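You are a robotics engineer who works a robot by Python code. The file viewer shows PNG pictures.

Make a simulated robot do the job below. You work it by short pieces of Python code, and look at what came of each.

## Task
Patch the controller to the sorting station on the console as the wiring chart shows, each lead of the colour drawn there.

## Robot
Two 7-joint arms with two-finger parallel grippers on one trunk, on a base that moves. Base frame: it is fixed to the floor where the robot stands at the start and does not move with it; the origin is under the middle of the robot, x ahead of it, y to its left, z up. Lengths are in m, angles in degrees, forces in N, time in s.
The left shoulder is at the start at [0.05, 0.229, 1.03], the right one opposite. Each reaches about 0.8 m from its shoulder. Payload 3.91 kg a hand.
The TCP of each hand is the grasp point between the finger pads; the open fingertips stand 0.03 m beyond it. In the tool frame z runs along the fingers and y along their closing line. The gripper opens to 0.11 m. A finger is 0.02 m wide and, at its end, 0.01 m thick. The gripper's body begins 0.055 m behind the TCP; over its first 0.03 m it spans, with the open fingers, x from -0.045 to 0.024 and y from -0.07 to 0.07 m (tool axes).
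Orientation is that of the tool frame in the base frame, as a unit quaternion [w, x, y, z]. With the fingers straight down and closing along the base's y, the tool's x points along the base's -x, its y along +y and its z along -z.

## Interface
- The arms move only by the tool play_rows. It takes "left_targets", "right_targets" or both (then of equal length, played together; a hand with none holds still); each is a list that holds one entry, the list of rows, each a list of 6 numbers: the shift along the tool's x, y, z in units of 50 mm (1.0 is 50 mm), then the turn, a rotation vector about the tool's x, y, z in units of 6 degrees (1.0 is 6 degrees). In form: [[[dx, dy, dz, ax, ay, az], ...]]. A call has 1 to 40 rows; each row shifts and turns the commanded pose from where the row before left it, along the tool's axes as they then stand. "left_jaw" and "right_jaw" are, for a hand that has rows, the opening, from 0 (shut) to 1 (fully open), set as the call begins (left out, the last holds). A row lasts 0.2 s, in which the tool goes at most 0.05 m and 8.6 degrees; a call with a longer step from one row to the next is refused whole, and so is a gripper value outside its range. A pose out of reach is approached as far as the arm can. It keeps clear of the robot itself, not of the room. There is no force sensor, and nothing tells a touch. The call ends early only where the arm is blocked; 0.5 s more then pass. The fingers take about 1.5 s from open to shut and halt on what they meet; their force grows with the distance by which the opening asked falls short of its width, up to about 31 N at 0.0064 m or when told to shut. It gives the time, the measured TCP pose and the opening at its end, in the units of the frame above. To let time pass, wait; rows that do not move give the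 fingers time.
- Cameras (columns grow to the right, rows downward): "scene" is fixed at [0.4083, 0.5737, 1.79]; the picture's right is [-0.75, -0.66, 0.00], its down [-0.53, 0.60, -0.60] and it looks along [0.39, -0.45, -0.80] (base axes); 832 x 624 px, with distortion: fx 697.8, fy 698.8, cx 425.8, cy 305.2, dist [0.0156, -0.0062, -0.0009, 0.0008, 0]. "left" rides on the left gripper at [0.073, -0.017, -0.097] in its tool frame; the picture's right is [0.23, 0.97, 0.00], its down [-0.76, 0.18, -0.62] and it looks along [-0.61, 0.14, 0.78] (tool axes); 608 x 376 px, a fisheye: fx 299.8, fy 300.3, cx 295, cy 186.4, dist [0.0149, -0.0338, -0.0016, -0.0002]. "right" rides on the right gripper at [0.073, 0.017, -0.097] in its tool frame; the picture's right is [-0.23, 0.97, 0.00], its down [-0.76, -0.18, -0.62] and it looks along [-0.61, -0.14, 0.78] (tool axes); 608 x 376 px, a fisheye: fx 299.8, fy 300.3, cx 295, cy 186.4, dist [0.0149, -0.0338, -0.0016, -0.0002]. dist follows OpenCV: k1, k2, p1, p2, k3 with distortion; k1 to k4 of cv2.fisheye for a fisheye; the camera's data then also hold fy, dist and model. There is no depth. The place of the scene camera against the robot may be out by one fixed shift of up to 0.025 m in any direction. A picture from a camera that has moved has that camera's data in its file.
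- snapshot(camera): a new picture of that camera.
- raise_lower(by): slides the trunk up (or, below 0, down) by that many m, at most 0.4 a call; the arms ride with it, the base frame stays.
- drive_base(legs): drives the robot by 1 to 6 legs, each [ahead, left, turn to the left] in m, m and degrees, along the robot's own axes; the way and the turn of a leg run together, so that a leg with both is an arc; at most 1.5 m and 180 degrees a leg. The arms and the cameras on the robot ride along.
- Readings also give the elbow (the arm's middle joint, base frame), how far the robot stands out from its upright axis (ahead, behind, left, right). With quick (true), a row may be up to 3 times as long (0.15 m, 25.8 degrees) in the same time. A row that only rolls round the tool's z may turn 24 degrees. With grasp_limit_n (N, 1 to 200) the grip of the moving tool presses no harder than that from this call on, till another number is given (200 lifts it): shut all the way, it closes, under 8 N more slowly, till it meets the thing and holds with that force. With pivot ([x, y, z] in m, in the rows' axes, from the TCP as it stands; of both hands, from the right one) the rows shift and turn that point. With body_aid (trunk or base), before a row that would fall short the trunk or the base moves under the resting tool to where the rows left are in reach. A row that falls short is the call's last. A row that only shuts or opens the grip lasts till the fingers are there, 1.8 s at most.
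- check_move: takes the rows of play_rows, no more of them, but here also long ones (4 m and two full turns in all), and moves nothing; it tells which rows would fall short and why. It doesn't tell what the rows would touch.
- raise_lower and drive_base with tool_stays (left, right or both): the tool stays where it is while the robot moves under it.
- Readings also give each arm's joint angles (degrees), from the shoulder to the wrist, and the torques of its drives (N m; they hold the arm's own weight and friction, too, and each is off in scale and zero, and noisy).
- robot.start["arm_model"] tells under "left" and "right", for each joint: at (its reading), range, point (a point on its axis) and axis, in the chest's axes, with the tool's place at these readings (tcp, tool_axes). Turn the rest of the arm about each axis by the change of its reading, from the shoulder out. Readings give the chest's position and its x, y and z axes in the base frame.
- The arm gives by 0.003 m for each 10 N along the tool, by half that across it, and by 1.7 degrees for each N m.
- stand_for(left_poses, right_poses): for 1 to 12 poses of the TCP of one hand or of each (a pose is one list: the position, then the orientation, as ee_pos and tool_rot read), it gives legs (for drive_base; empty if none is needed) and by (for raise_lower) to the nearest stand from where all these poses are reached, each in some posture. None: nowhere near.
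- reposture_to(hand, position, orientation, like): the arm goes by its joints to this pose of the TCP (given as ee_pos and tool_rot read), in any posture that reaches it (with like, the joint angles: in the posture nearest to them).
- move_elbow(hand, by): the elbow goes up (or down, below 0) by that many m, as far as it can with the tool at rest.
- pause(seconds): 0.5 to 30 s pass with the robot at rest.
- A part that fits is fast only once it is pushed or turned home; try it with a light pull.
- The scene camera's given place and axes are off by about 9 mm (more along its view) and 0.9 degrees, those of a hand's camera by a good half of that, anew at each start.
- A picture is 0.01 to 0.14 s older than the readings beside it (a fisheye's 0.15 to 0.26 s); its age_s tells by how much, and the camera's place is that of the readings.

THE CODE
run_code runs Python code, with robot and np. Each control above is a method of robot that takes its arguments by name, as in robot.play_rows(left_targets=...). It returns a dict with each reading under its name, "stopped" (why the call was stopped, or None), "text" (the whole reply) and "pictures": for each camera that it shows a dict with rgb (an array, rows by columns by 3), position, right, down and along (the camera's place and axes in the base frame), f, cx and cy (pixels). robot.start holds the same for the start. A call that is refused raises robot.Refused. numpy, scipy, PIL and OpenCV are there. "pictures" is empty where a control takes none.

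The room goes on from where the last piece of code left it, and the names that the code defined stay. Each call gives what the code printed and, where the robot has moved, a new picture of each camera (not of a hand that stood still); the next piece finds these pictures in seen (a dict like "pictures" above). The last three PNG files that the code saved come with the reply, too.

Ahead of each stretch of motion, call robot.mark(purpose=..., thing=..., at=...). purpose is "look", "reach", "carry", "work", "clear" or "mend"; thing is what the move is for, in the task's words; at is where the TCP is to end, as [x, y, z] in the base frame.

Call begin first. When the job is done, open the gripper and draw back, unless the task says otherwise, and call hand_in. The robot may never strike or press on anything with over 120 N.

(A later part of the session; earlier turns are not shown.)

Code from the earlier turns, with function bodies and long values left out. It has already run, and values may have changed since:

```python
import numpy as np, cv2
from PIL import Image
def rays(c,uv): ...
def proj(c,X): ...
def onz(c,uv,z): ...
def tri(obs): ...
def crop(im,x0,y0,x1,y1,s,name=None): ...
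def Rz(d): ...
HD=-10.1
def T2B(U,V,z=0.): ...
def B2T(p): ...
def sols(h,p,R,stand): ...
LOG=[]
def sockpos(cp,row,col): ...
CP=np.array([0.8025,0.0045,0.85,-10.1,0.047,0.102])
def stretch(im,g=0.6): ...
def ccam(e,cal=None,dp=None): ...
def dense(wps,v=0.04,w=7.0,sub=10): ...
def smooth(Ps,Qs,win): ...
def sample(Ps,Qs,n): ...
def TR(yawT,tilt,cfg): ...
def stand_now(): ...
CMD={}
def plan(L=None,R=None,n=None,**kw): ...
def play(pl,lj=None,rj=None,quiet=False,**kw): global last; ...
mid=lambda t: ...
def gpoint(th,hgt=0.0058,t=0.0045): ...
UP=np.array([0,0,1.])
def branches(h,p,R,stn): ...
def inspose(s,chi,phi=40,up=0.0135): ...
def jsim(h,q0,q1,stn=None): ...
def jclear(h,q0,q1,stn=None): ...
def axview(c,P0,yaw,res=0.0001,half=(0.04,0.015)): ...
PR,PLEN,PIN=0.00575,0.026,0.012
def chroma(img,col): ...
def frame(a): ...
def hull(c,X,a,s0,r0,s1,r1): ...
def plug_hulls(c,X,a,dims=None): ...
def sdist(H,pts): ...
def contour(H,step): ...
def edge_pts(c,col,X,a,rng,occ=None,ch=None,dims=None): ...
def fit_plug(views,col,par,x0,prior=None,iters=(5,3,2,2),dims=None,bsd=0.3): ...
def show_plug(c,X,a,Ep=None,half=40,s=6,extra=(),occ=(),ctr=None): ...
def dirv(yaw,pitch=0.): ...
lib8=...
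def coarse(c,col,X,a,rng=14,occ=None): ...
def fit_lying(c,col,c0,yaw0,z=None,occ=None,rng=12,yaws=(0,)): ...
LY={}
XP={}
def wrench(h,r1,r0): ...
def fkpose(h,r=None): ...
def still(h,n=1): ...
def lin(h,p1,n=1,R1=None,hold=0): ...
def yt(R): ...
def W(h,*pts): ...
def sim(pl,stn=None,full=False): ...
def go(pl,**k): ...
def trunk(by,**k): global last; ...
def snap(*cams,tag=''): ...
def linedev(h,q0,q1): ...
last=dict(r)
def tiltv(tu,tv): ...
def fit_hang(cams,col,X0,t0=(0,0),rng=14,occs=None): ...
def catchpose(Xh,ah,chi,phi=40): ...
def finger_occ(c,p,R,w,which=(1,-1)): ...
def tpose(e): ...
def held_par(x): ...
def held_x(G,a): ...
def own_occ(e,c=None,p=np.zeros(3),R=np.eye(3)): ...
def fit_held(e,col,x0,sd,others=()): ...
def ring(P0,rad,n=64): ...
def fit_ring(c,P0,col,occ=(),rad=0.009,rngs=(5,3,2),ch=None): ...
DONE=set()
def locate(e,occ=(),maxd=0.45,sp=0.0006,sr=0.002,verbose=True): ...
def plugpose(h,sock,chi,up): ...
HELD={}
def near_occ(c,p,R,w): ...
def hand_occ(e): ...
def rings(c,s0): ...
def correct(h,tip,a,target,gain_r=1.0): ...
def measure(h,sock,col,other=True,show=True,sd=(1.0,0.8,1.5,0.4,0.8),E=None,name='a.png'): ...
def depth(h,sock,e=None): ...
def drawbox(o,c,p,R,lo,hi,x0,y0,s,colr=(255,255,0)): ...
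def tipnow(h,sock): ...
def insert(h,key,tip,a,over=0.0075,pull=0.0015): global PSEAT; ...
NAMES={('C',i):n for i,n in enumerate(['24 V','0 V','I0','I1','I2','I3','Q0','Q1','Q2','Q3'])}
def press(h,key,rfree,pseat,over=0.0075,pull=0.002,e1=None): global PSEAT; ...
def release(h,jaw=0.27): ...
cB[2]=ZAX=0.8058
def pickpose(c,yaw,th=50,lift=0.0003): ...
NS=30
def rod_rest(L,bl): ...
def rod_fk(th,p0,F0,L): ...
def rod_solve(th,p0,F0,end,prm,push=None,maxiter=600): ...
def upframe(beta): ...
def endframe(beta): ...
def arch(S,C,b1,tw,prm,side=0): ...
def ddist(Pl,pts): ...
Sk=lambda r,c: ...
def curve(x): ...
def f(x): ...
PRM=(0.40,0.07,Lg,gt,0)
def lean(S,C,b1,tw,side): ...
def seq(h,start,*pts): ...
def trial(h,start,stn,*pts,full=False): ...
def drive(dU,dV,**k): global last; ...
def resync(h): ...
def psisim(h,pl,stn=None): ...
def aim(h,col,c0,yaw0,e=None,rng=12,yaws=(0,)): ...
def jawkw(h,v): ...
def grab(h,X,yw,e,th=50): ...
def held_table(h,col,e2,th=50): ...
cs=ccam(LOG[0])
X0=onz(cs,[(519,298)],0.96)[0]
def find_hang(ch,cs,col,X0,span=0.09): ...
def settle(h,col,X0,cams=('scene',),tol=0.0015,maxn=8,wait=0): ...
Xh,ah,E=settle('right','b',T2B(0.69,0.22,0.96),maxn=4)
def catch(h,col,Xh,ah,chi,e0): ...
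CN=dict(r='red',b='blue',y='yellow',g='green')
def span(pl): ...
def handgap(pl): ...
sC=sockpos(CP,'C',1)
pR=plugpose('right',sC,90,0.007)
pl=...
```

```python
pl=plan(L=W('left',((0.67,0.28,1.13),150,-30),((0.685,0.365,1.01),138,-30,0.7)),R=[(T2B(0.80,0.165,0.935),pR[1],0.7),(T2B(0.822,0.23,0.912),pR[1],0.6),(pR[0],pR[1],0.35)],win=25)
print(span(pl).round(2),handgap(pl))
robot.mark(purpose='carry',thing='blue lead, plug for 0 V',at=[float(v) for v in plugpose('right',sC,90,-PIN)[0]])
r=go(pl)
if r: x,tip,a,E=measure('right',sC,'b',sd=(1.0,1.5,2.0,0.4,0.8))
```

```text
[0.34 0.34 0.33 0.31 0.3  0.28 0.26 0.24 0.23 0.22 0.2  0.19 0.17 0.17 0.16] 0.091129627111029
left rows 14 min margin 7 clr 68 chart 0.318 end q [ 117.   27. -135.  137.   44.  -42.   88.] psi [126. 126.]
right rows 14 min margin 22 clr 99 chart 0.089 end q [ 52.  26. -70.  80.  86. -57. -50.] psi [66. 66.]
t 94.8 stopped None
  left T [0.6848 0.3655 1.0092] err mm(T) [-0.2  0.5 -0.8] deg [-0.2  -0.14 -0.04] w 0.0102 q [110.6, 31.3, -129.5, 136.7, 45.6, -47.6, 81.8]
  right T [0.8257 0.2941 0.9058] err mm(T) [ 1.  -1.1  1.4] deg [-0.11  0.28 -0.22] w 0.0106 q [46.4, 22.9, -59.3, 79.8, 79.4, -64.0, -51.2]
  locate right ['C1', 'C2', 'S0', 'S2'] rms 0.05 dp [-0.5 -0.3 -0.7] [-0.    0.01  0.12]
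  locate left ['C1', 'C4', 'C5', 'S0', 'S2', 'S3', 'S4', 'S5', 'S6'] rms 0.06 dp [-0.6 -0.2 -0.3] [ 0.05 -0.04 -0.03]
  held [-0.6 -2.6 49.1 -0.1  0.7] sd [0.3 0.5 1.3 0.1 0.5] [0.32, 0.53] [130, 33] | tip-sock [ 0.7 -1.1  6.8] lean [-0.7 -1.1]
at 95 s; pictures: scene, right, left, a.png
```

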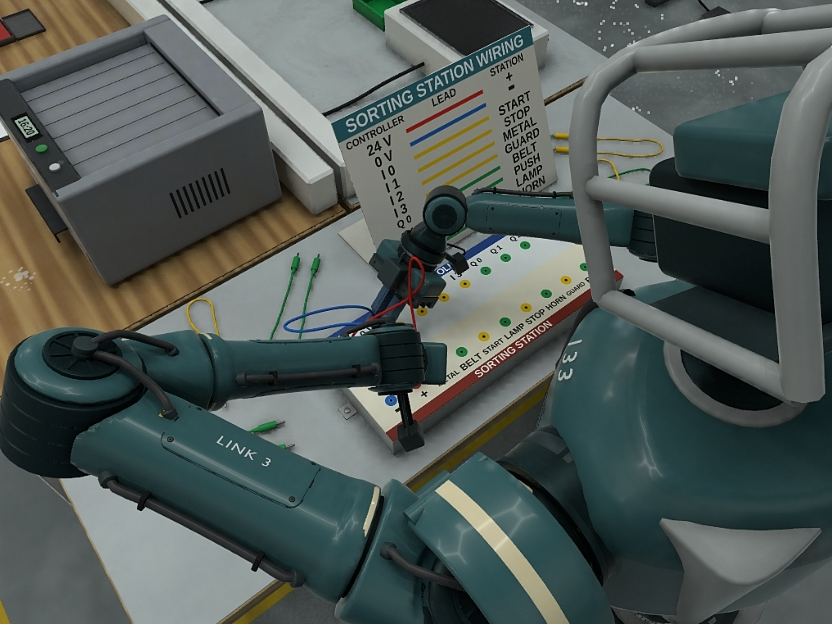

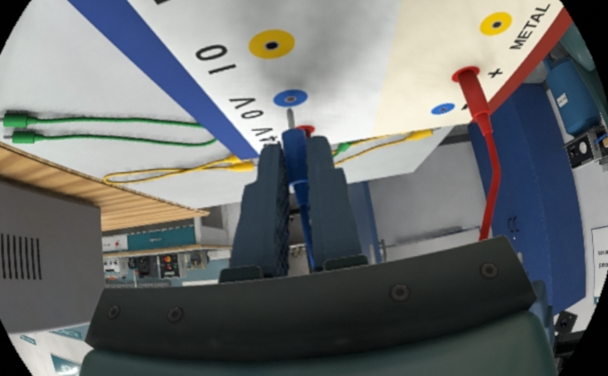

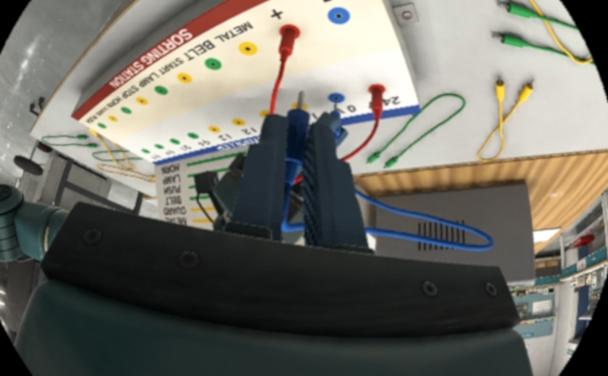

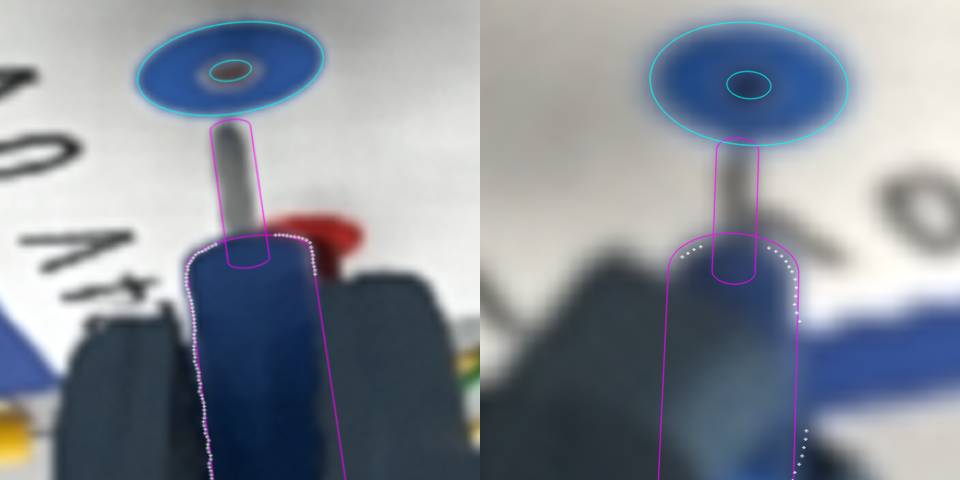

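```python
def insert(h,key,tip,a):
    sock=sockpos(CP,*key); rfree=last; p0,R0_=CMD[h]; hgt=tip[2]-sock[2]
    robot.mark(purpose='work',thing='plug into socket '+NAMES[key],at=[float(v) for v in p0-(hgt+PIN)*UP])
    h1=min(0.003,max(hgt-0.0005,0.001)); p1,R1=correct(h,tip,a,sock+h1*UP,0.5); p2=p1-(h1+0.0065)*UP
    r=play({h:(np.array([p0,p1,p1-(h1-0.0005)*UP,(p1+p2)/2-0.0015*UP,p2]),np.array([R0_,R1,R1,R1,R1]))},quiet=True)
    DONE.add(key); t,e1=tipnow(h,sock); F=wrench(h,last,rfree)[0]; print('  entered: tip',t,'F',F)
    INS.update(rfree=rfree,pseat=p1-(h1+PIN)*UP)
    if t[2]>-1.8 or r['stopped']:
        DONE.discard(key); print('  NOT IN'); crop(stretch(e1['c']['rgb']),250,70,340,200,6,'b.png'); return False
    return press(h,key,rfree,INS['pseat'],e1=e1)
INS={}
HELD['right']=x
print(insert('right',('C',1),tip,a))
```

```text
entered: tip [-0.2  0.6 -3.8] F [-1.7 -2.6  5.5]
  pressed: face [-0.1  0.5  0.1] F [-2.9 -4.1 15. ] give 8.0
  pulled: face [-0.1  0.5  0.1] F [ 2.9  2.7 -1.3] give -2.7
True
at 98 s; pictures: scene, right, b.png
```

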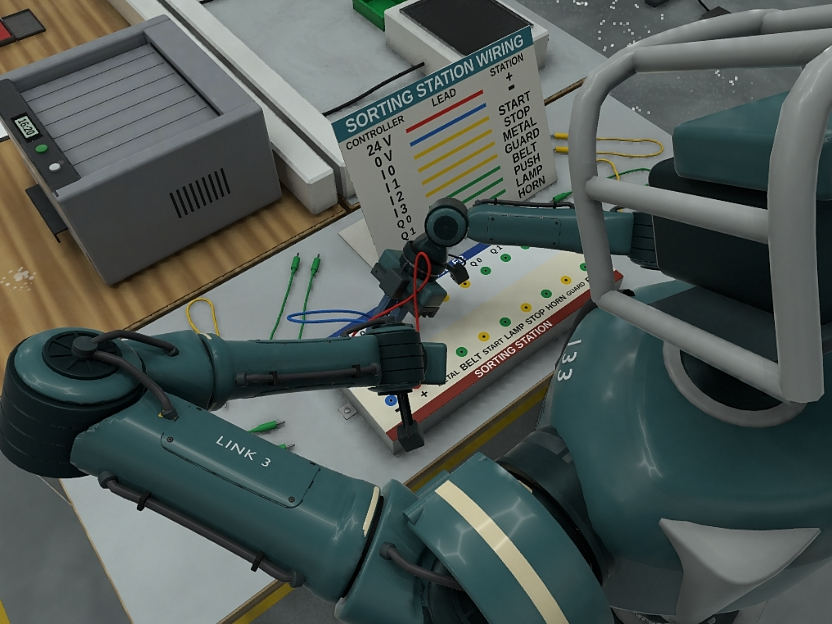

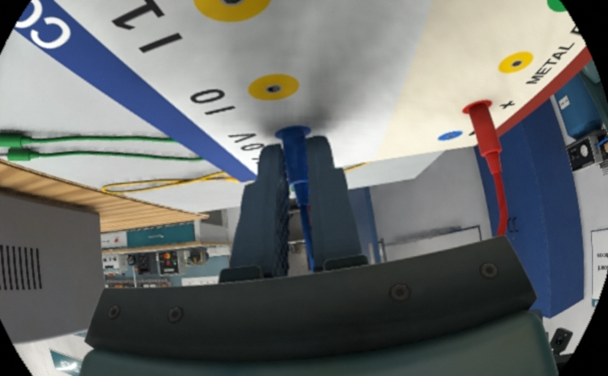

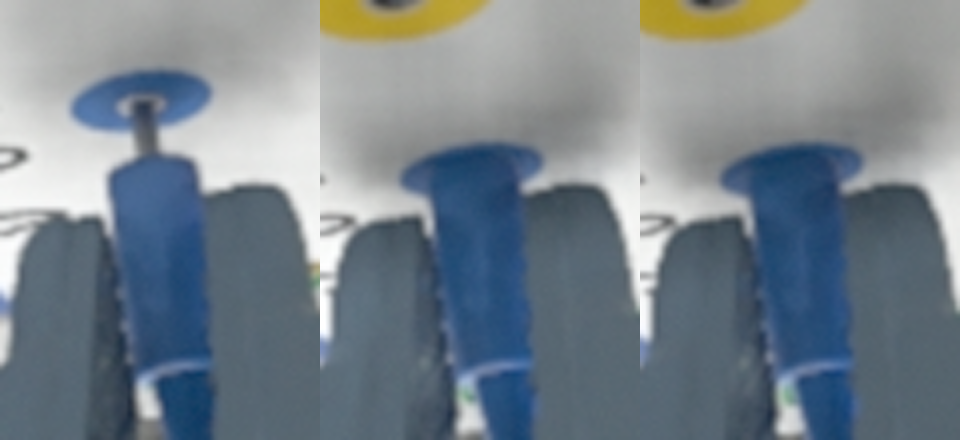

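```python
def shed(h,back=0.14,end_tilt=0,rise=0.025,side=0.):
    p,R=CMD[h]; y0,t0=yt(R); d=Rz(HD)@dirv(y0); K_=np.array([-0.045,0,-0.085]); K0=p+R@K_; out=[]; n=np.cross(UP,d)
    for b,u,t,k,sd in((0.018,0.010,t0+4,0.6,0),(0.035,0.018,t0/2,0.9,0.1),(0.055,0.022,end_tilt-4,0.9,0.4),(back,rise,end_tilt,0.7,1)):
        Rn=TR(y0,t,'up'); out.append((K0+d*b+UP*u+n*side*sd-Rn@K_,Rn,k))
    return out
def minz(pl,h): return min((np.array([[x,y,0.03] for x in(-0.01,0.01) for y in(-0.025,0.025)])@R.T+p)[:,2].min() for p,R in zip(*pl[h]))
release('right'); w_=shed('right')
robot.mark(purpose='clear',thing='blue plug in 0 V',at=[float(v) for v in w_[-1][0]])
sS=sockpos(CP,'S',0); pL=plugpose('left',sS,-25,0.006)
pl=plan(R=w_,L=[(pL[0]+0.03*UP+T2B(-0.005,0.003),pL[1],0.6),(pL[0],pL[1],0.3)],win=12); print(minz(pl,'right'),handgap(pl))
r=go(pl)
if r and not r['stopped']: x,tip,a,E=measure('left',sS,'b',other=False,sd=(0.7,0.3,0.7,0.3,0.6))
```

```text
0.8548732535228502 0.09755484261784803
left rows 11 min margin 7 clr 96 chart 0.265 end q [  84.   28. -130.  126.   11.  -65.  105.] psi [120. 108.]
right rows 11 min margin 25 clr 78 chart 0.076 end q [ 56.  40. -67.  90.  65. -90. -45.] psi [54. 72.]
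t 101.4 stopped None
  left T [0.7059 0.3686 0.9038] err mm(T) [-0.8  0.8 -1. ] deg [-0.03  0.18 -0.13] w 0.0102 q [80.7, 30.5, -126.8, 126.3, 11.1, -65.0, 101.8]
  right T [0.8237 0.089  0.917 ] err mm(T) [ 0.9 -0.8 -1.3] deg [ 0.31  0.19 -0.2 ] w 0.0295 q [58.2, 40.5, -69.9, 89.7, 66.7, -88.2, -44.4]
  locate left ['C2', 'C3', 'S0', 'S2', 'S3', 'S4', 'S5'] rms 0.05 dp [-0.2 -0.7 -0.2] [ 0.04 -0.06 -0.03]
  held [ 0.2 -6.  49.8  0.2 -0.6] sd [0.2 0.3 0.7 0.1 0.4] [0.33] [105] | tip-sock [-1.   0.3  5.4] lean [-0.2 -0.2]
at 102 s; pictures: scene, right, left, a.png
```

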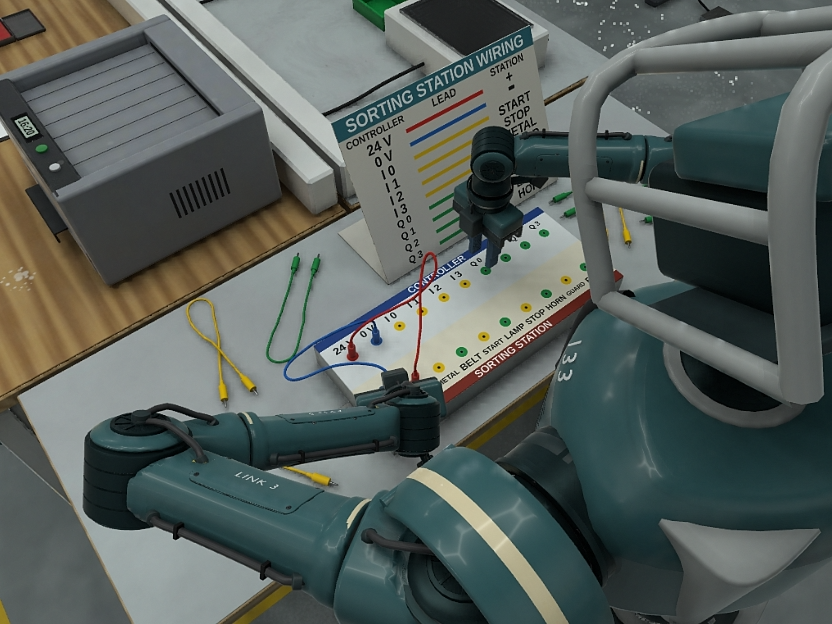

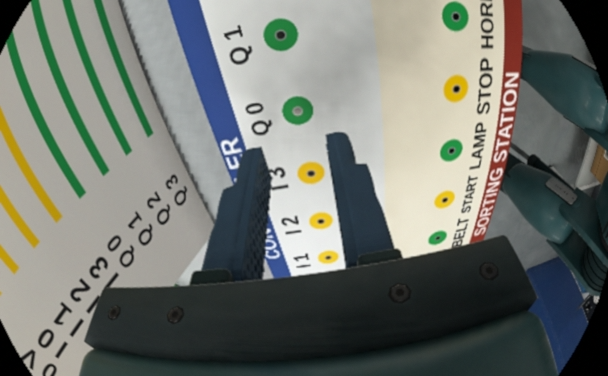

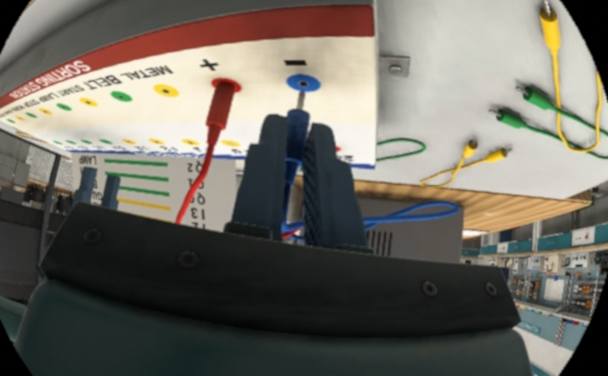

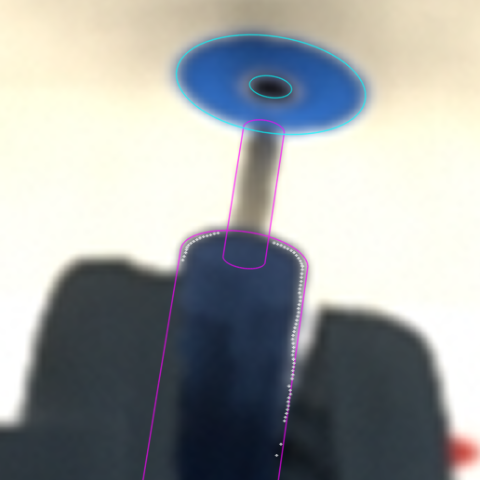

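```python
HELD['left']=x
print(insert('left',('S',0),tip,a))
```

```text
entered: tip [-0.1 -0.2 -6.1] F [-2.8  3.3  3.7]
  pressed: face [-0.1 -0.1  0.4] F [-1.6  4.3 16.7] give 7.4
  pulled: face [ 0.4 -0.5  0.5] F [-0.1  1.3 -2.2] give -2.5
True
at 105 s; pictures: scene, left, b.png
```

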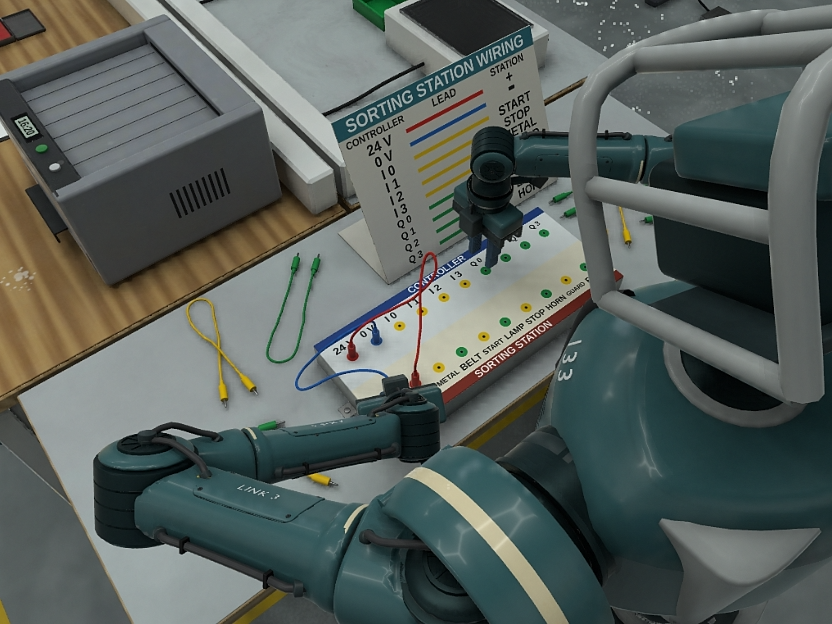

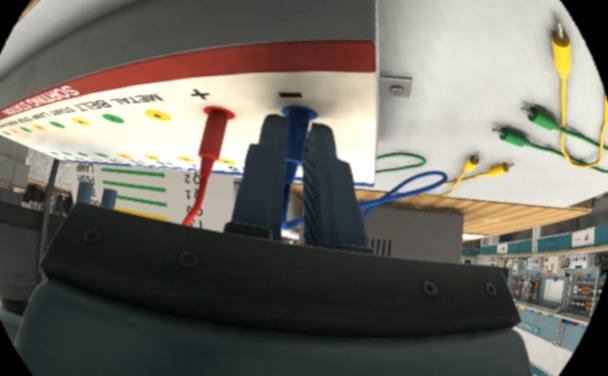

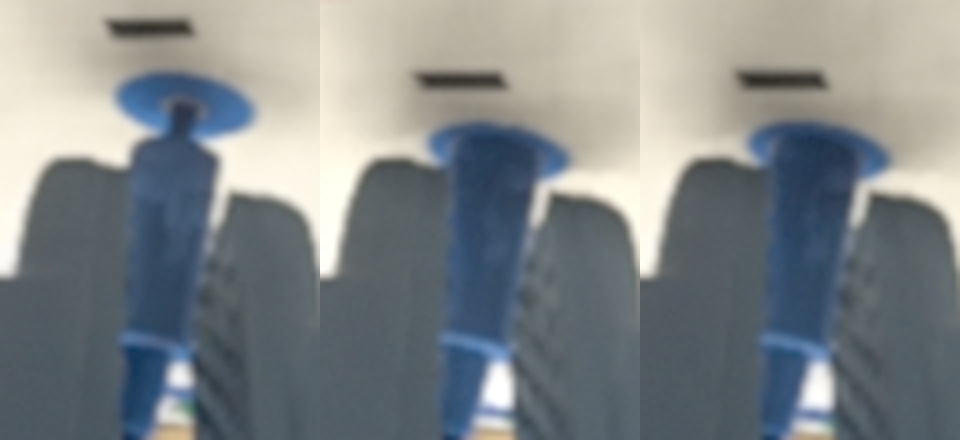

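```python
def predict(Sk_,Ck_,bF,bR,prm=None):
    """bF,bR: inside directions at the front and rear plug, unwrapped about the span direction and its opposite"""
    S,C=Sk(*Sk_),Sk(*Ck_); al=np.degrees(np.arctan2(*(C-S)[[1,0]])); d1=bF-al; d2=bR-al-180
    P_,e,_=arch(S,C,bF,d1+d2,prm or PRM,0.2); tipp=P_[NS//2]
    print('  span %.0f d1 %.0f d2 %.0f tip'%(al,d1,d2),tipp.round(3),'lean left %.3f'%((tipp-(S+C)/2)@dirv(al+90)),'Urange',P_[:,0].min().round(3),P_[:,0].max().round(3)); return P_
print('blue check'); predict(('S',0),('C',1),-115,-115+5+360)
for c1f,c1c,db in((-45,132,0),(-45,142,20),(-45,120,20),(-30,142,20),(-45,100,20),(-45,170,20)):
    print(c1f,c1c,db,end=''); predict(('S',4),('C',2),c1f+90,c1c+90+db)
cs=ccam(LOG[0]); eS=snap('scene')['scene']; cs=ccam(eS)
eY=[e for e in LOG if e['cam']=='scene' and e['tag']=='hang'][-1]
cY,yY=XP[('yLn',0)].copy(),LY[('yLn',0)][1]; cY[2]=ZAX; pg,Rg=pickpose(cY,yY); print(B2T(pg),yY-HD)
S3=stand_now()
p,R=CMD['left']
trial('left',(p-0.03*R[:,2],R),S3,((0.68,0.42,0.97),165,-25),((0.71,0.50,0.95),200,20),(B2T(pg)+[0,0,0.045],yY-HD+360,50),(B2T(pg),yY-HD+360,50))
trial('left',(pg,Rg),S3,(B2T(pg)+[0,0,0.03],yY-HD+360,50),((0.77,0.56,1.1),250,35),((0.80,0.58,1.36),300,45),((0.72,0.45,1.38),315,50),((0.74,0.10,1.38),320,50))
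trial('left',(T2B(0.74,0.10,1.38),TR(320,50,'up')),S3,((0.70,0.15,1.28),220,10),((0.67,0.22,1.15),150,-25),((0.68,0.27,1.02),135,-30))
print(branches('left',*plugpose('left',sockpos(CP,'S',4),-45,0),S3))
for V in(0.1,0.16): print(branches('right',*catchpose(T2B(0.70,V,0.96),-UP,75),S3))
```

```text
blue check
  span -26 d1 -89 d2 96 tip [0.819 0.428 1.028] lean left 0.103 Urange 0.726 0.835
-45 132 0  span 42 d1 3 d2 0 tip [0.776 0.218 1.065] lean left -0.003 Urange 0.723 0.824
-45 142 20  span 42 d1 3 d2 30 tip [0.753 0.242 1.061] lean left 0.030 Urange 0.723 0.824
-45 120 20  span 42 d1 3 d2 8 tip [0.77  0.225 1.065] lean left 0.006 Urange 0.723 0.824
-30 142 20  span 42 d1 18 d2 30 tip [0.763 0.231 1.064] lean left 0.015 Urange 0.723 0.824
-45 100 20  span 42 d1 3 d2 -12 tip [0.785 0.208 1.064] lean left -0.017 Urange 0.723 0.824
-45 170 20  span 42 d1 3 d2 58 tip [0.734 0.26  1.053] lean left 0.056 Urange 0.723 0.824
[0.7273 0.52   0.8266] -140.18966212287137
left rows 19 min margin 7 clr 81 chart 0.285 end q [ 53.  37. -83.  59. 115. -89.  53.] psi [90. 90.]
left rows 29 min margin 17 clr 43 chart 0.312 end q [125.  -5. -77.  82. -97.  73.  57.] psi [ 84. 108.]
left rows 33 min margin 12 clr 41 chart 0.277 end q [ 100.   18. -113.  127. -126.   59. -102.] psi [108. 108.]
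[  87   -2 -128  105 -156   50  -80] m8 psi114 | [ 48  12 -89 105  17 -66  53] m34 psi59
[  -1   38    2  124 -105   90  134] m19 psi42 | [ -1  38   2 124  75 -90 -46] m19 psi42
[   3   27   -5  127 -116   95  139] m16 psi29 | [  3  27  -5 127  64 -95 -41] m16 psi29
at 105 s; pictures: none, as the robot has not moved
```

```python
eB=[e for e in LOG if e['cam']=='left'][-1]
print('blue tip',B2T(tri([(cs,(296,386)),(ccam(eB),(446,179))])[0]))
for prm in((0.40,0.07,0.095,0.7,0),(0.40,0.07,0.09,0.7,0),(0.40,0.07,0.085,1.0,0),(0.42,0.07,0.095,0.7,0)):
    print(prm); predict(('S',0),('C',1),-115,250,prm); predict(('S',1),('C',0),30,30,prm); predict(('S',4),('C',2),45,222+10,prm)
def bneg(h,p,R,stn):
    q,el,ps,m,clr=sols(h,p,R,stn); ok=(clr>0.02)&(q[:,5]<-12)&(ps>30)&(ps<130)
    return int(m[ok].max()) if ok.any() else -1
for V in(0.1,0.2):
  for tl in(10,30,50): print(V,tl,[ (yw_,bneg('left',T2B(0.73,V,1.37),TR(yw_,tl,'up'),S3)) for yw_ in(240,260,280,300,320)])
```

```text
blue tip [0.837  0.4549 0.8472]
(0.4, 0.07, 0.095, 0.7, 0)
  span -26 d1 -89 d2 96 tip [0.837 0.467 0.964] lean left 0.145 Urange 0.726 0.85
  span 24 d1 6 d2 -174 tip [0.813 0.197 0.951] lean left -0.142 Urange 0.725 0.826
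  span 42 d1 3 d2 10 tip [0.689 0.313 0.998] lean left 0.125 Urange 0.681 0.824
(0.4, 0.07, 0.09, 0.7, 0)
  span -26 d1 -89 d2 96 tip [0.84  0.475 0.921] lean left 0.153 Urange 0.726 0.853
  span 24 d1 6 d2 -174 tip [0.731 0.467 0.979] lean left 0.138 Urange 0.72 0.826
  span 42 d1 3 d2 10 tip [0.673 0.329 0.945] lean left 0.148 Urange 0.666 0.824
(0.4, 0.07, 0.085, 1.0, 0)
  span -26 d1 -89 d2 96 tip [0.837 0.471 0.877] lean left 0.149 Urange 0.726 0.851
  span 24 d1 6 d2 -174 tip [0.73  0.483 0.925] lean left 0.153 Urange 0.72 0.826
  span 42 d1 3 d2 10 tip [0.67  0.33  0.903] lean left 0.151 Urange 0.662 0.824
(0.42, 0.07, 0.095, 0.7, 0)
  span -26 d1 -89 d2 96 tip [0.843 0.482 0.927] lean left 0.162 Urange 0.726 0.857
  span 24 d1 6 d2 -174 tip [0.729 0.472 0.99 ] lean left 0.143 Urange 0.718 0.826
  span 42 d1 3 d2 10 tip [0.668 0.334 0.953] lean left 0.155 Urange 0.661 0.824
0.1 10 [(240, -1), (260, -1), (280, -1), (300, -1), (320, -1)]
0.1 30 [(240, 3), (260, 11), (280, -1), (300, 13), (320, 9)]
0.1 50 [(240, 14), (260, 21), (280, 0), (300, 24), (320, 19)]
0.2 10 [(240, 15), (260, 18), (280, 4), (300, 8), (320, 18)]
0.2 30 [(240, 22), (260, 21), (280, 4), (300, 18), (320, 30)]
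0.2 50 [(240, 28), (260, 21), (280, 10), (300, 26), (320, 37)]
at 105 s; pictures: none, as the robot has not moved
```

```python
PRM=(0.40,0.07,0.09,0.7,0)
for c1f,db in((-25,0),(-10,15),(-25,25)): predict(('S',4),('C',2),c1f-90,c1f-90+db+360)
cY,yY=XP[('yLn',1)].copy(),LY[('yLn',1)][1]; cY[2]=ZAX
eT=[e for e in LOG if e['cam']=='left' and e['tag']=='ins'][-1]
pg,Rg=pickpose(cY,yY); print(B2T(pg),yY-HD)
robot.mark(purpose='clear',thing='blue plug in -',at=[float(v) for v in T2B(0.67,0.42,0.94)])
release('left'); p,R=CMD['left']
w0=[(p-0.03*R[:,2]+0.005*UP,R,0.6)]
w_=w0+seq('left',w0[0][:2],((0.66,0.44,0.95),165,-25),((0.68,0.52,0.93),195,20),(B2T(pg)+[0,0,0.045],yY-HD+360,50,0.8))
robot.mark(purpose='reach',thing='yellow lead for I0',at=[float(v) for v in pg])
r=go(plan(L=w_,R=W('right',((0.69,0.03,1.0),255,-40)),w=8,v=0.045),lj=0.28,rj=0.45)
if r and not r['stopped']: X,yw,e=aim('left','y',cY,yY,rng=20,yaws=(-8,0,8))
```

```text
span 42 d1 -157 d2 23 tip [0.688 0.337 0.909] lean left 0.144 Urange 0.687 0.824
  span 42 d1 -142 d2 53 tip [0.684 0.336 0.909] lean left 0.146 Urange 0.68 0.824
  span 42 d1 -157 d2 48 tip [0.686 0.336 0.906] lean left 0.144 Urange 0.684 0.824
[0.6999 0.5507 0.8266] -141.86482024989738
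left rows 19 min margin 5 clr 82 chart 0.259 end q [ 58.  49. -88.  74. 119. -89.  55.] psi [102.  96.]
right rows 19 min margin 22 clr 141 chart 0.080 end q [ -9.  60.   6. 121.  93. -75. -51.] psi [72. 66.]
t 109.3 stopped None
  left T [0.7006 0.5495 0.8696] err mm(T) [ 0.7 -1.3 -2. ] deg [-0.08  0.21 -0.09] w 0.03 q [71.6, 46.2, -111.2, 73.2, 132.7, -81.1, 49.3]
  right T [0.6903 0.0306 0.9996] err mm(T) [ 0.3  0.6 -0.4] deg [-0.09 -0.13 -0.08] w 0.0497 q [34.5, 87.8, -54.8, 121.1, 112.4, -46.9, -58.7]
  plug at [0.6859 0.5359 0.8058] yaw -149.1 moved mm [ 3.2 -1.5  0. ] [0.12] [173] q 0.95
at 109 s; pictures: scene, right, left, a.png
```

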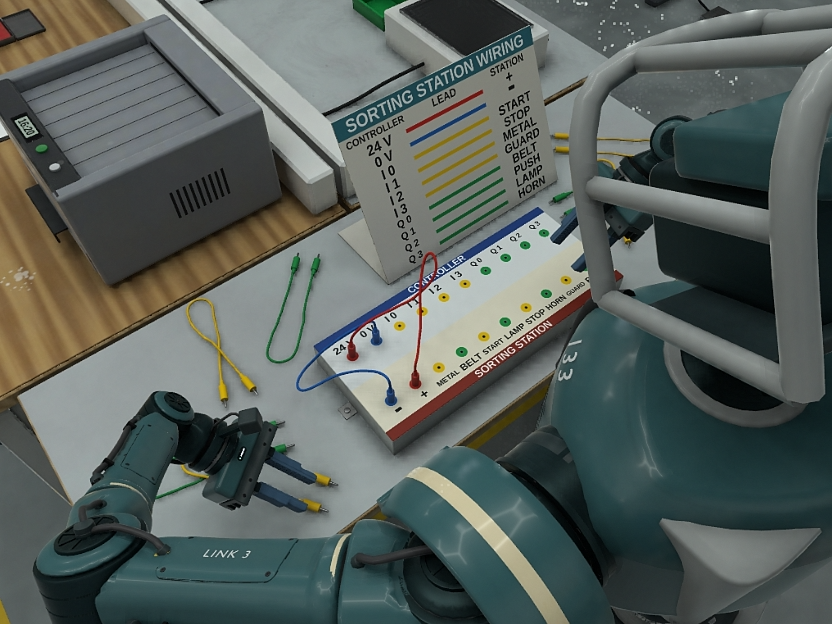

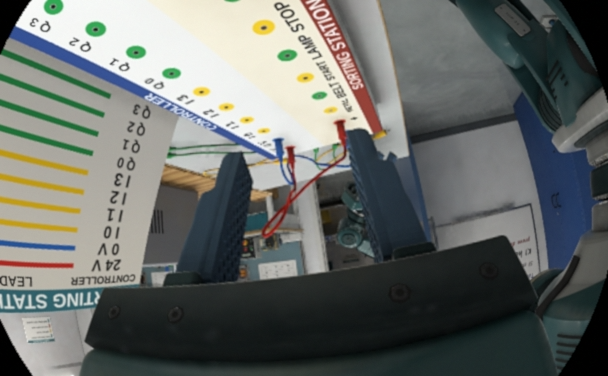

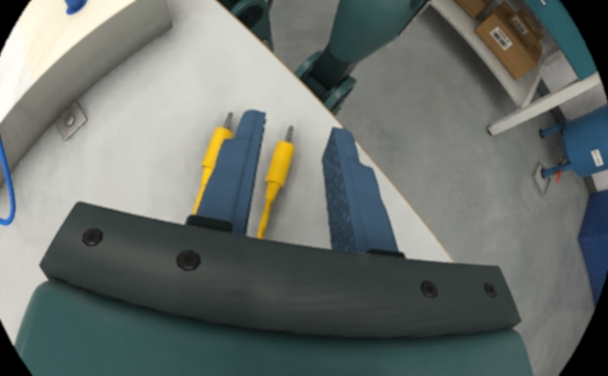

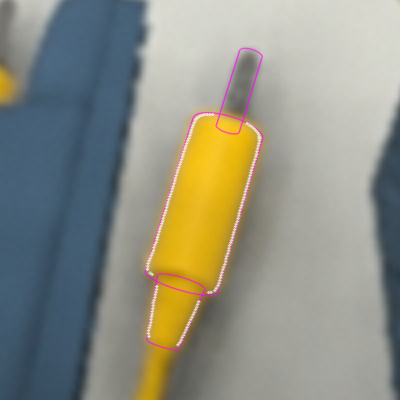

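```python
X2,yw2,_=fit_lying(ccam(e),'y',np.r_[XP[('yLn',0)][:2],ZAX],LY[('yLn',0)][1],occ=hand_occ(e),rng=10); print('neighbour',np.linalg.norm(X2-X))
def path(wps,n=None,v=0.04,w=7.0,win=20):
    Ps,Qs=dense(wps,v,w)
    for k in np.atleast_1d(win): Ps,Qs=smooth(Ps,Qs,int(k))
    n0=max(1,int(np.ceil((len(Ps)-1)/10)))
    return sample(Ps,Qs,max(n0,n or 0))
e2=grab('left',X,yw,e); held_table('left','y',e2)
p0=B2T(CMD['left'][0])
robot.mark(purpose='carry',thing='yellow lead for I0',at=[float(v) for v in T2B(0.65,0.18,1.32)])
if 0.009<last['left_width']<0.0125:
    r=go(plan(L=W('left',(p0+[0,0,0.03],yw-HD+360,48,0.5),((0.75,0.58,1.05),205,25,0.8),((0.76,0.58,1.22),185,-10,0.7),((0.74,0.57,1.32),175,-25,0.5)),win=30))
```

```text
neighbour 0.040883958870670103
  down: give 1.4 F [-1.1 -0.7  6.1] None
  width 0.0101 q [67.3, 37.7, -112.9, 61.2, 131.6, -83.8, 40.1]
  held [ 0.4 -5.9 49.7 -0.1 -0.7] [0.35] [127]
left rows 25 min margin 20 clr 93 chart 0.349 end q [ 142.   62. -103.  113.  108.  -94.   46.] psi [114.  90.]
t 116.6 stopped None
  left T [0.7425 0.5701 1.3189] err mm(T) [ 2.5  0.1 -1.1] deg [ 0.02 -0.16  0.16] w 0.0102 q [134.2, 62.2, -93.6, 113.3, 104.9, -97.0, 47.5]
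at 117 s; pictures: scene, left, a.png
```

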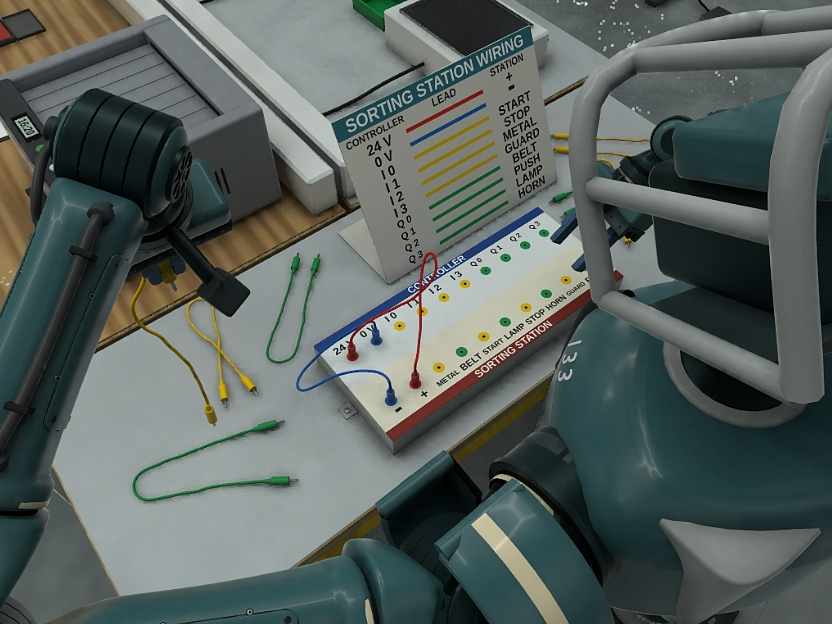

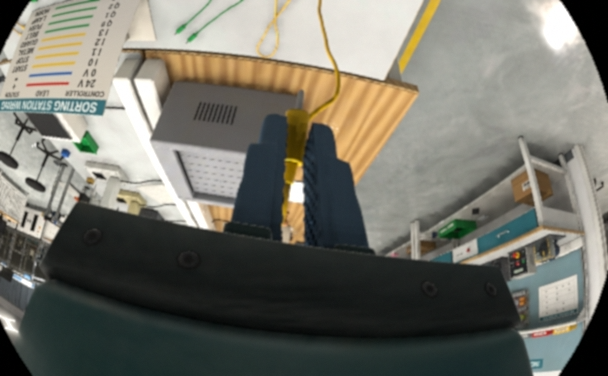

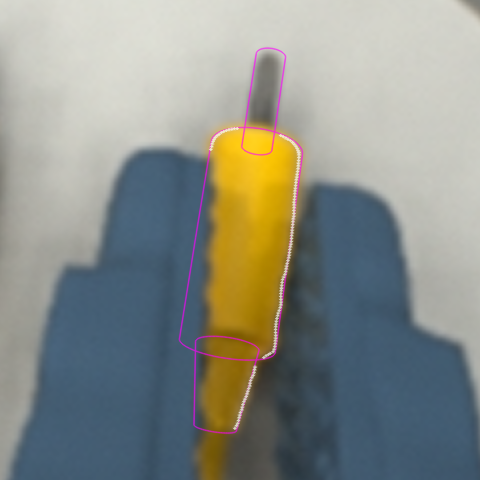

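```python
r=go(plan(L=W('left',((0.66,0.48,1.32),168,-28,0.9),((0.645,0.20,1.32),160,-30,0.9)),win=(48,62)))
Xh,ah,E=settle('right','y',T2B(0.70,0.165,0.955),wait=2.5,tol=0.002)
```

```text
left rows 22 min margin 16 clr 47 chart 0.440 end q [133.   3. -80. 101. 105. -88.  83.] psi [ 84. 120.]
t 123.9 stopped None
  left T [0.6449 0.2004 1.3185] err mm(T) [-0.1  0.4 -1.5] deg [0.02 0.25 0.11] w 0.0102 q [139.7, 3.6, -86.2, 101.6, 110.5, -80.9, 81.4]
   [0.6173 0.2919 1.0798] [ 27.7 -23.6] [None, 0.11] [0, 52] q 1.00 0.63
   [0.6279 0.2802 1.057 ] [ 28.6 -22.9] [None, 0.11] [0, 49] q 1.00 0.64
   [0.7039 0.1741 0.954 ] [-1.5  0.5] [0.29, 0.25] [106, 46] q 0.87 0.91
   [0.7039 0.1741 0.954 ] [-1.4  0.5] [0.32, 0.23] [106, 47] q 0.87 0.92
at 129 s; pictures: scene, left, a.png
```

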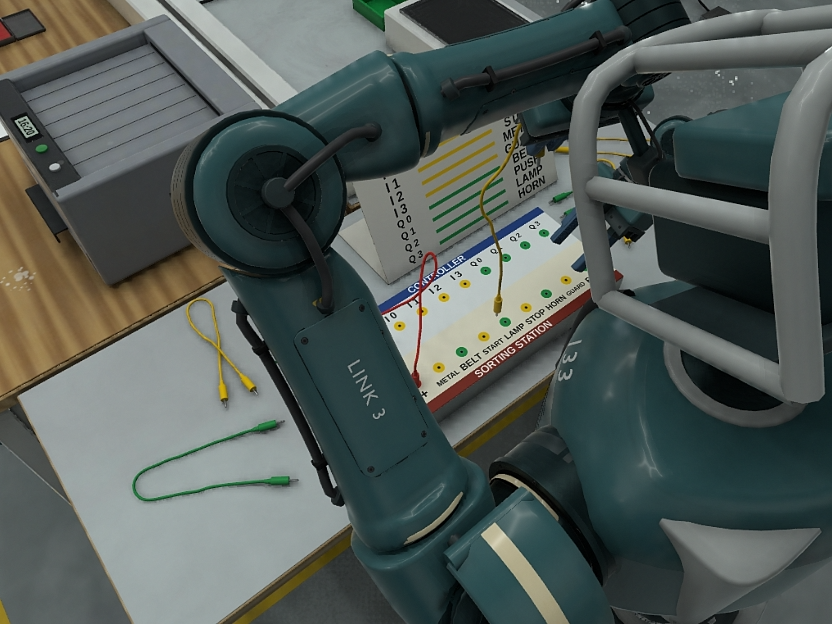

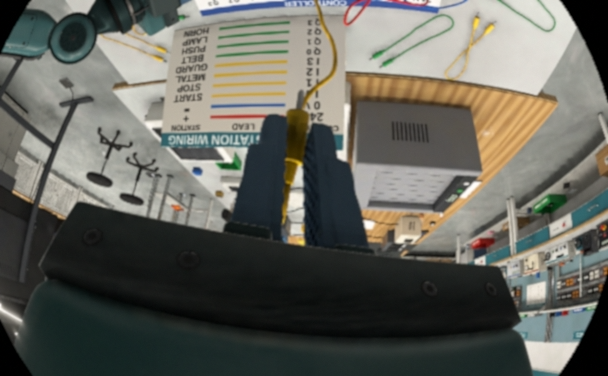

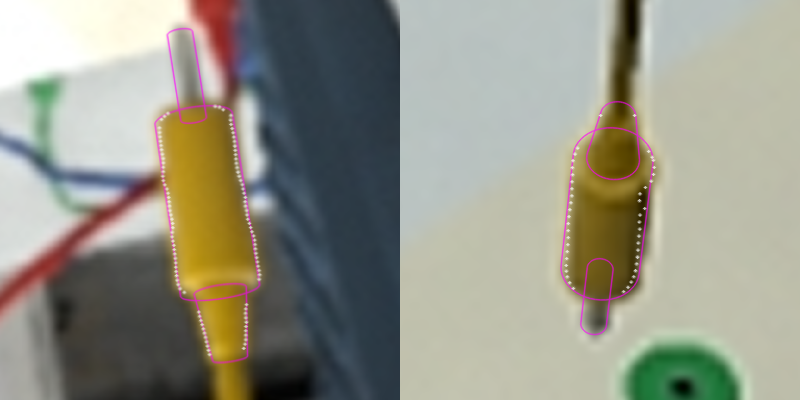

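```python
lib8=lib8.replace("sub=np.minimum(sub,np.percentile(sub,99.5)*0.7)","sub=np.minimum(sub,max(0.1,np.percentile(sub,99.5)*0.7))+np.random.RandomState(0).randn(*sub.shape)*0.015"); open('lib8.py','w').write(lib8); exec(lib8)
e2=catch('right','y',Xh,ah,80,E['right'])
if e2 is not None and 0.009<last['right_width']<0.0125:
    sC=sockpos(CP,'C',2); pR=plugpose('right',sC,95,0.007)
    pl=plan(L=W('left',((0.66,0.23,1.13),150,-30),((0.68,0.31,1.02),132,-30,0.7)),R=[(T2B(0.80,0.14,0.935),pR[1],0.7),(T2B(0.824,0.19,0.912),pR[1],0.6),(pR[0],pR[1],0.35)],win=25)
    print(span(pl).round(2),handgap(pl))
    robot.mark(purpose='carry',thing='yellow lead, plug for I0',at=[float(v) for v in plugpose('right',sC,95,-PIN)[0]])
    r=go(pl)
    if r: x,tip,a,E=measure('right',sC,'y',sd=(1.0,1.5,2.0,0.4,0.8))
```

```text
right rows 8 min margin 20 clr 160 chart 0.214 end q [ 18.  51. -31. 124.  77. -70. -35.] psi [96. 60.]
  expected in hand [-1.7 -1.  50.3  0.6  0.8] shift px [1. 3.] q 0.89
  width 0.0106 held [-1.5 -1.1 50.4 -0.3 -0.1] [0.22] [133]
[0.34 0.34 0.33 0.31 0.29 0.28 0.26 0.25 0.24 0.22 0.21 0.2  0.18 0.18 0.17] 0.10126686245318757
left rows 14 min margin 11 clr 41 chart 0.290 end q [ 111.   21. -124.  132.   52.  -46.   80.] psi [126. 120.]
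right rows 14 min margin 20 clr 100 chart 0.080 end q [ 59.  32. -79.  79. 101. -56. -62.] psi [78. 78.]
t 135.9 stopped None
  left T [0.6806 0.3105 1.0183] err mm(T) [ 0.6  0.5 -1.7] deg [-0.34  0.14 -0.11] w 0.0102 q [112.2, 20.1, -126.1, 131.8, 51.0, -44.4, 81.9]
  right T [0.8272 0.2478 0.9029] err mm(T) [ 1.8 -1.6 -1.1] deg [-0.1   0.18 -0.05] w 0.0105 q [50.2, 29.4, -64.5, 78.4, 90.5, -64.3, -61.7]
  locate right ['C2', 'C3', 'S2', 'S3'] rms 0.04 dp [0.1 0.  0.4] [-0.   -0.    0.14]
  locate left ['C2', 'C3', 'C6', 'S2', 'S3', 'S4', 'S5', 'S6', 'S7'] rms 0.08 dp [-0.2 -0.7  0.1] [-0.01 -0.01  0.01]
  held [-1.1 -1.8 50.6 -0.2  0.3] sd [0.2 0.4 1.3 0.1 0.4] [0.34, 0.57] [131, 47] | tip-sock [ 0.7 -1.5  5.9] lean [-0.5  0.1]
at 136 s; pictures: scene, right, left, a.png
```

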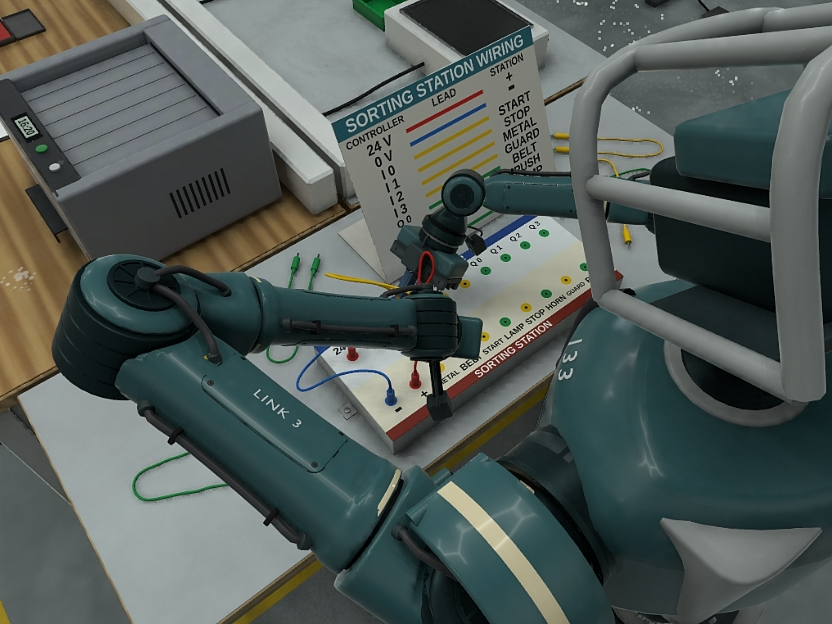

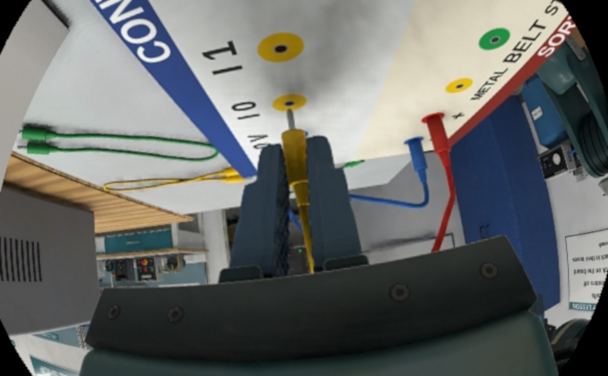

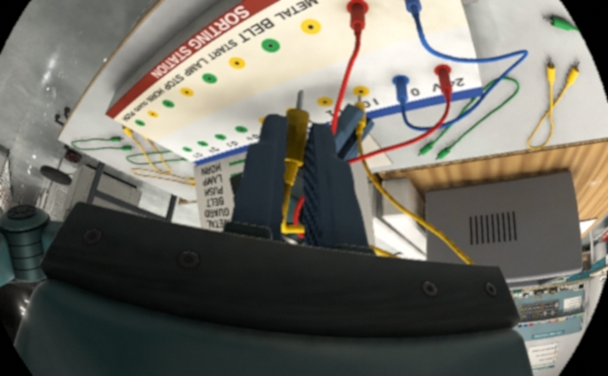

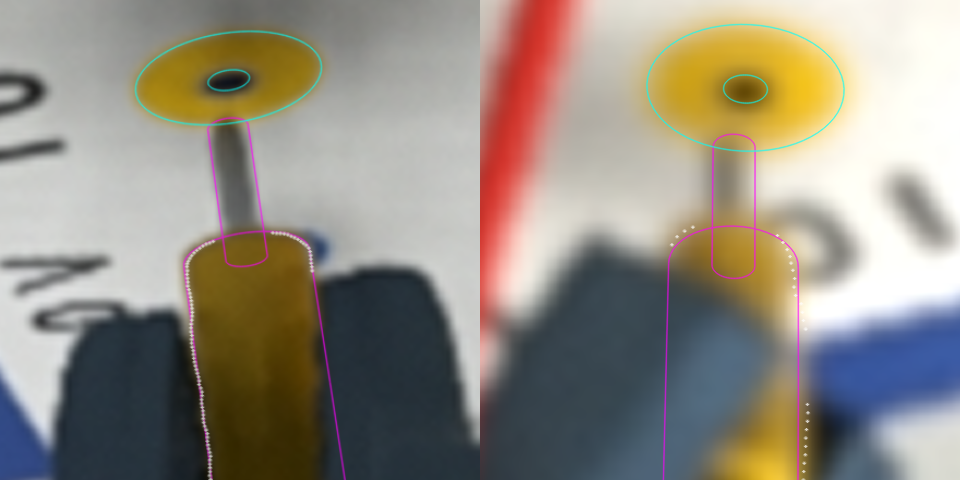

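```python
HELD['right']=x+np.array([0,0.5,0,0,0])
print(insert('right',('C',2),tip+T2B(0,-0.0005),a))
```

```text
entered: tip [ 0.1 -0.3 -3.8] F [-0.1 -0.7  3.9]
  pressed: face [ 0.1 -0.5  0.5] F [-1.9 -4.2 15. ] give 6.4
  pulled: face [ 0.1 -0.4  0.4] F [ 3.5  0.1 -4.4] give -1.9
True
at 139 s; pictures: scene, right, b.png
```

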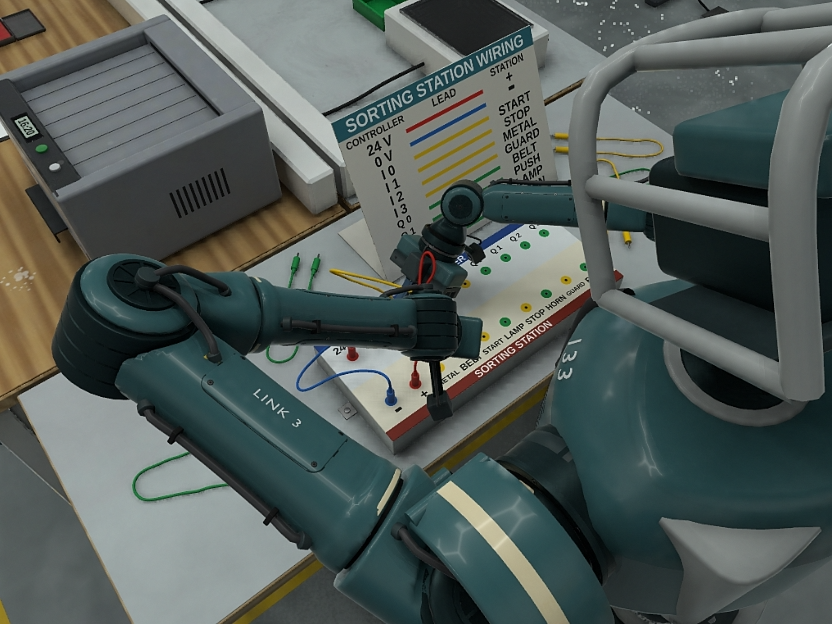

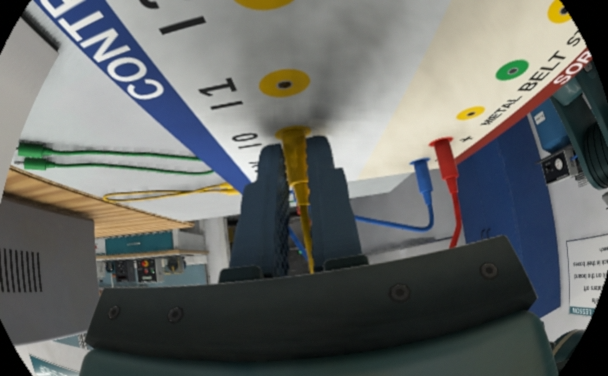

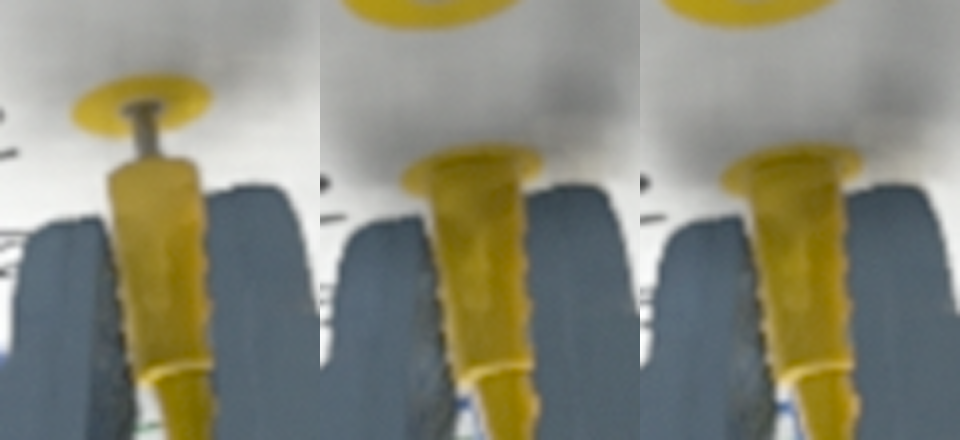

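```python
release('right'); w_=shed('right',back=0.19,rise=0.03)
robot.mark(purpose='clear',thing='yellow plug in I0',at=[float(v) for v in w_[-1][0]])
sS=sockpos(CP,'S',4); pL=plugpose('left',sS,-15,0.006)
pl=plan(R=w_,L=[(T2B(0.675,0.24,0.98),TR(150,-35,'up'),0.5),(pL[0]+0.025*UP+T2B(-0.008,0.002),pL[1],0.6),(pL[0],pL[1],0.3)],win=12); print(minz(pl,'right'),handgap(pl))
r=go(pl)
if r and not r['stopped']: x,tip,a,E=measure('left',sS,'y',other=False,sd=(0.7,0.3,0.7,0.3,0.6))
```

```text
0.8555488793067377 0.08552045747443651
left rows 13 min margin 11 clr 49 chart 0.213 end q [ 54.  -1. -99.  99.  13. -88.  89.] psi [120.  66.]
right rows 13 min margin 25 clr 81 chart 0.059 end q [ 54.  46. -60.  82.  66. -89. -65.] psi [66. 72.]
t 142.8 stopped None
  left T [0.7017 0.179  0.9049] err mm(T) [-0.6 -1.2  0.3] deg [-0.02  0.14 -0.24] w 0.0102 q [78.3, -9.9, -119.3, 98.3, 32.7, -77.8, 112.7]
  right T [ 0.8459 -0.0039  0.9248] err mm(T) [-0.4 -1.8  0.5] deg [-0.25  0.05 -0.01] w 0.0296 q [64.4, 48.8, -76.1, 82.0, 74.2, -82.2, -62.7]
  locate left ['C3', 'C6', 'C7', 'C8', 'S2', 'S3', 'S4', 'S5', 'S6', 'S7', 'S8', 'S9'] rms 0.09 dp [ 0.1 -0.6  0.3] [-0.01 -0.05  0.04]
  held [ 0.2 -6.  49.8 -0.  -0.9] sd [0.2 0.3 0.7 0.1 0.4] [0.34] [129] | tip-sock [-0.3 -1.9  6.4] lean [-0.1 -0.2]
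at 143 s; pictures: scene, right, left, a.png
```

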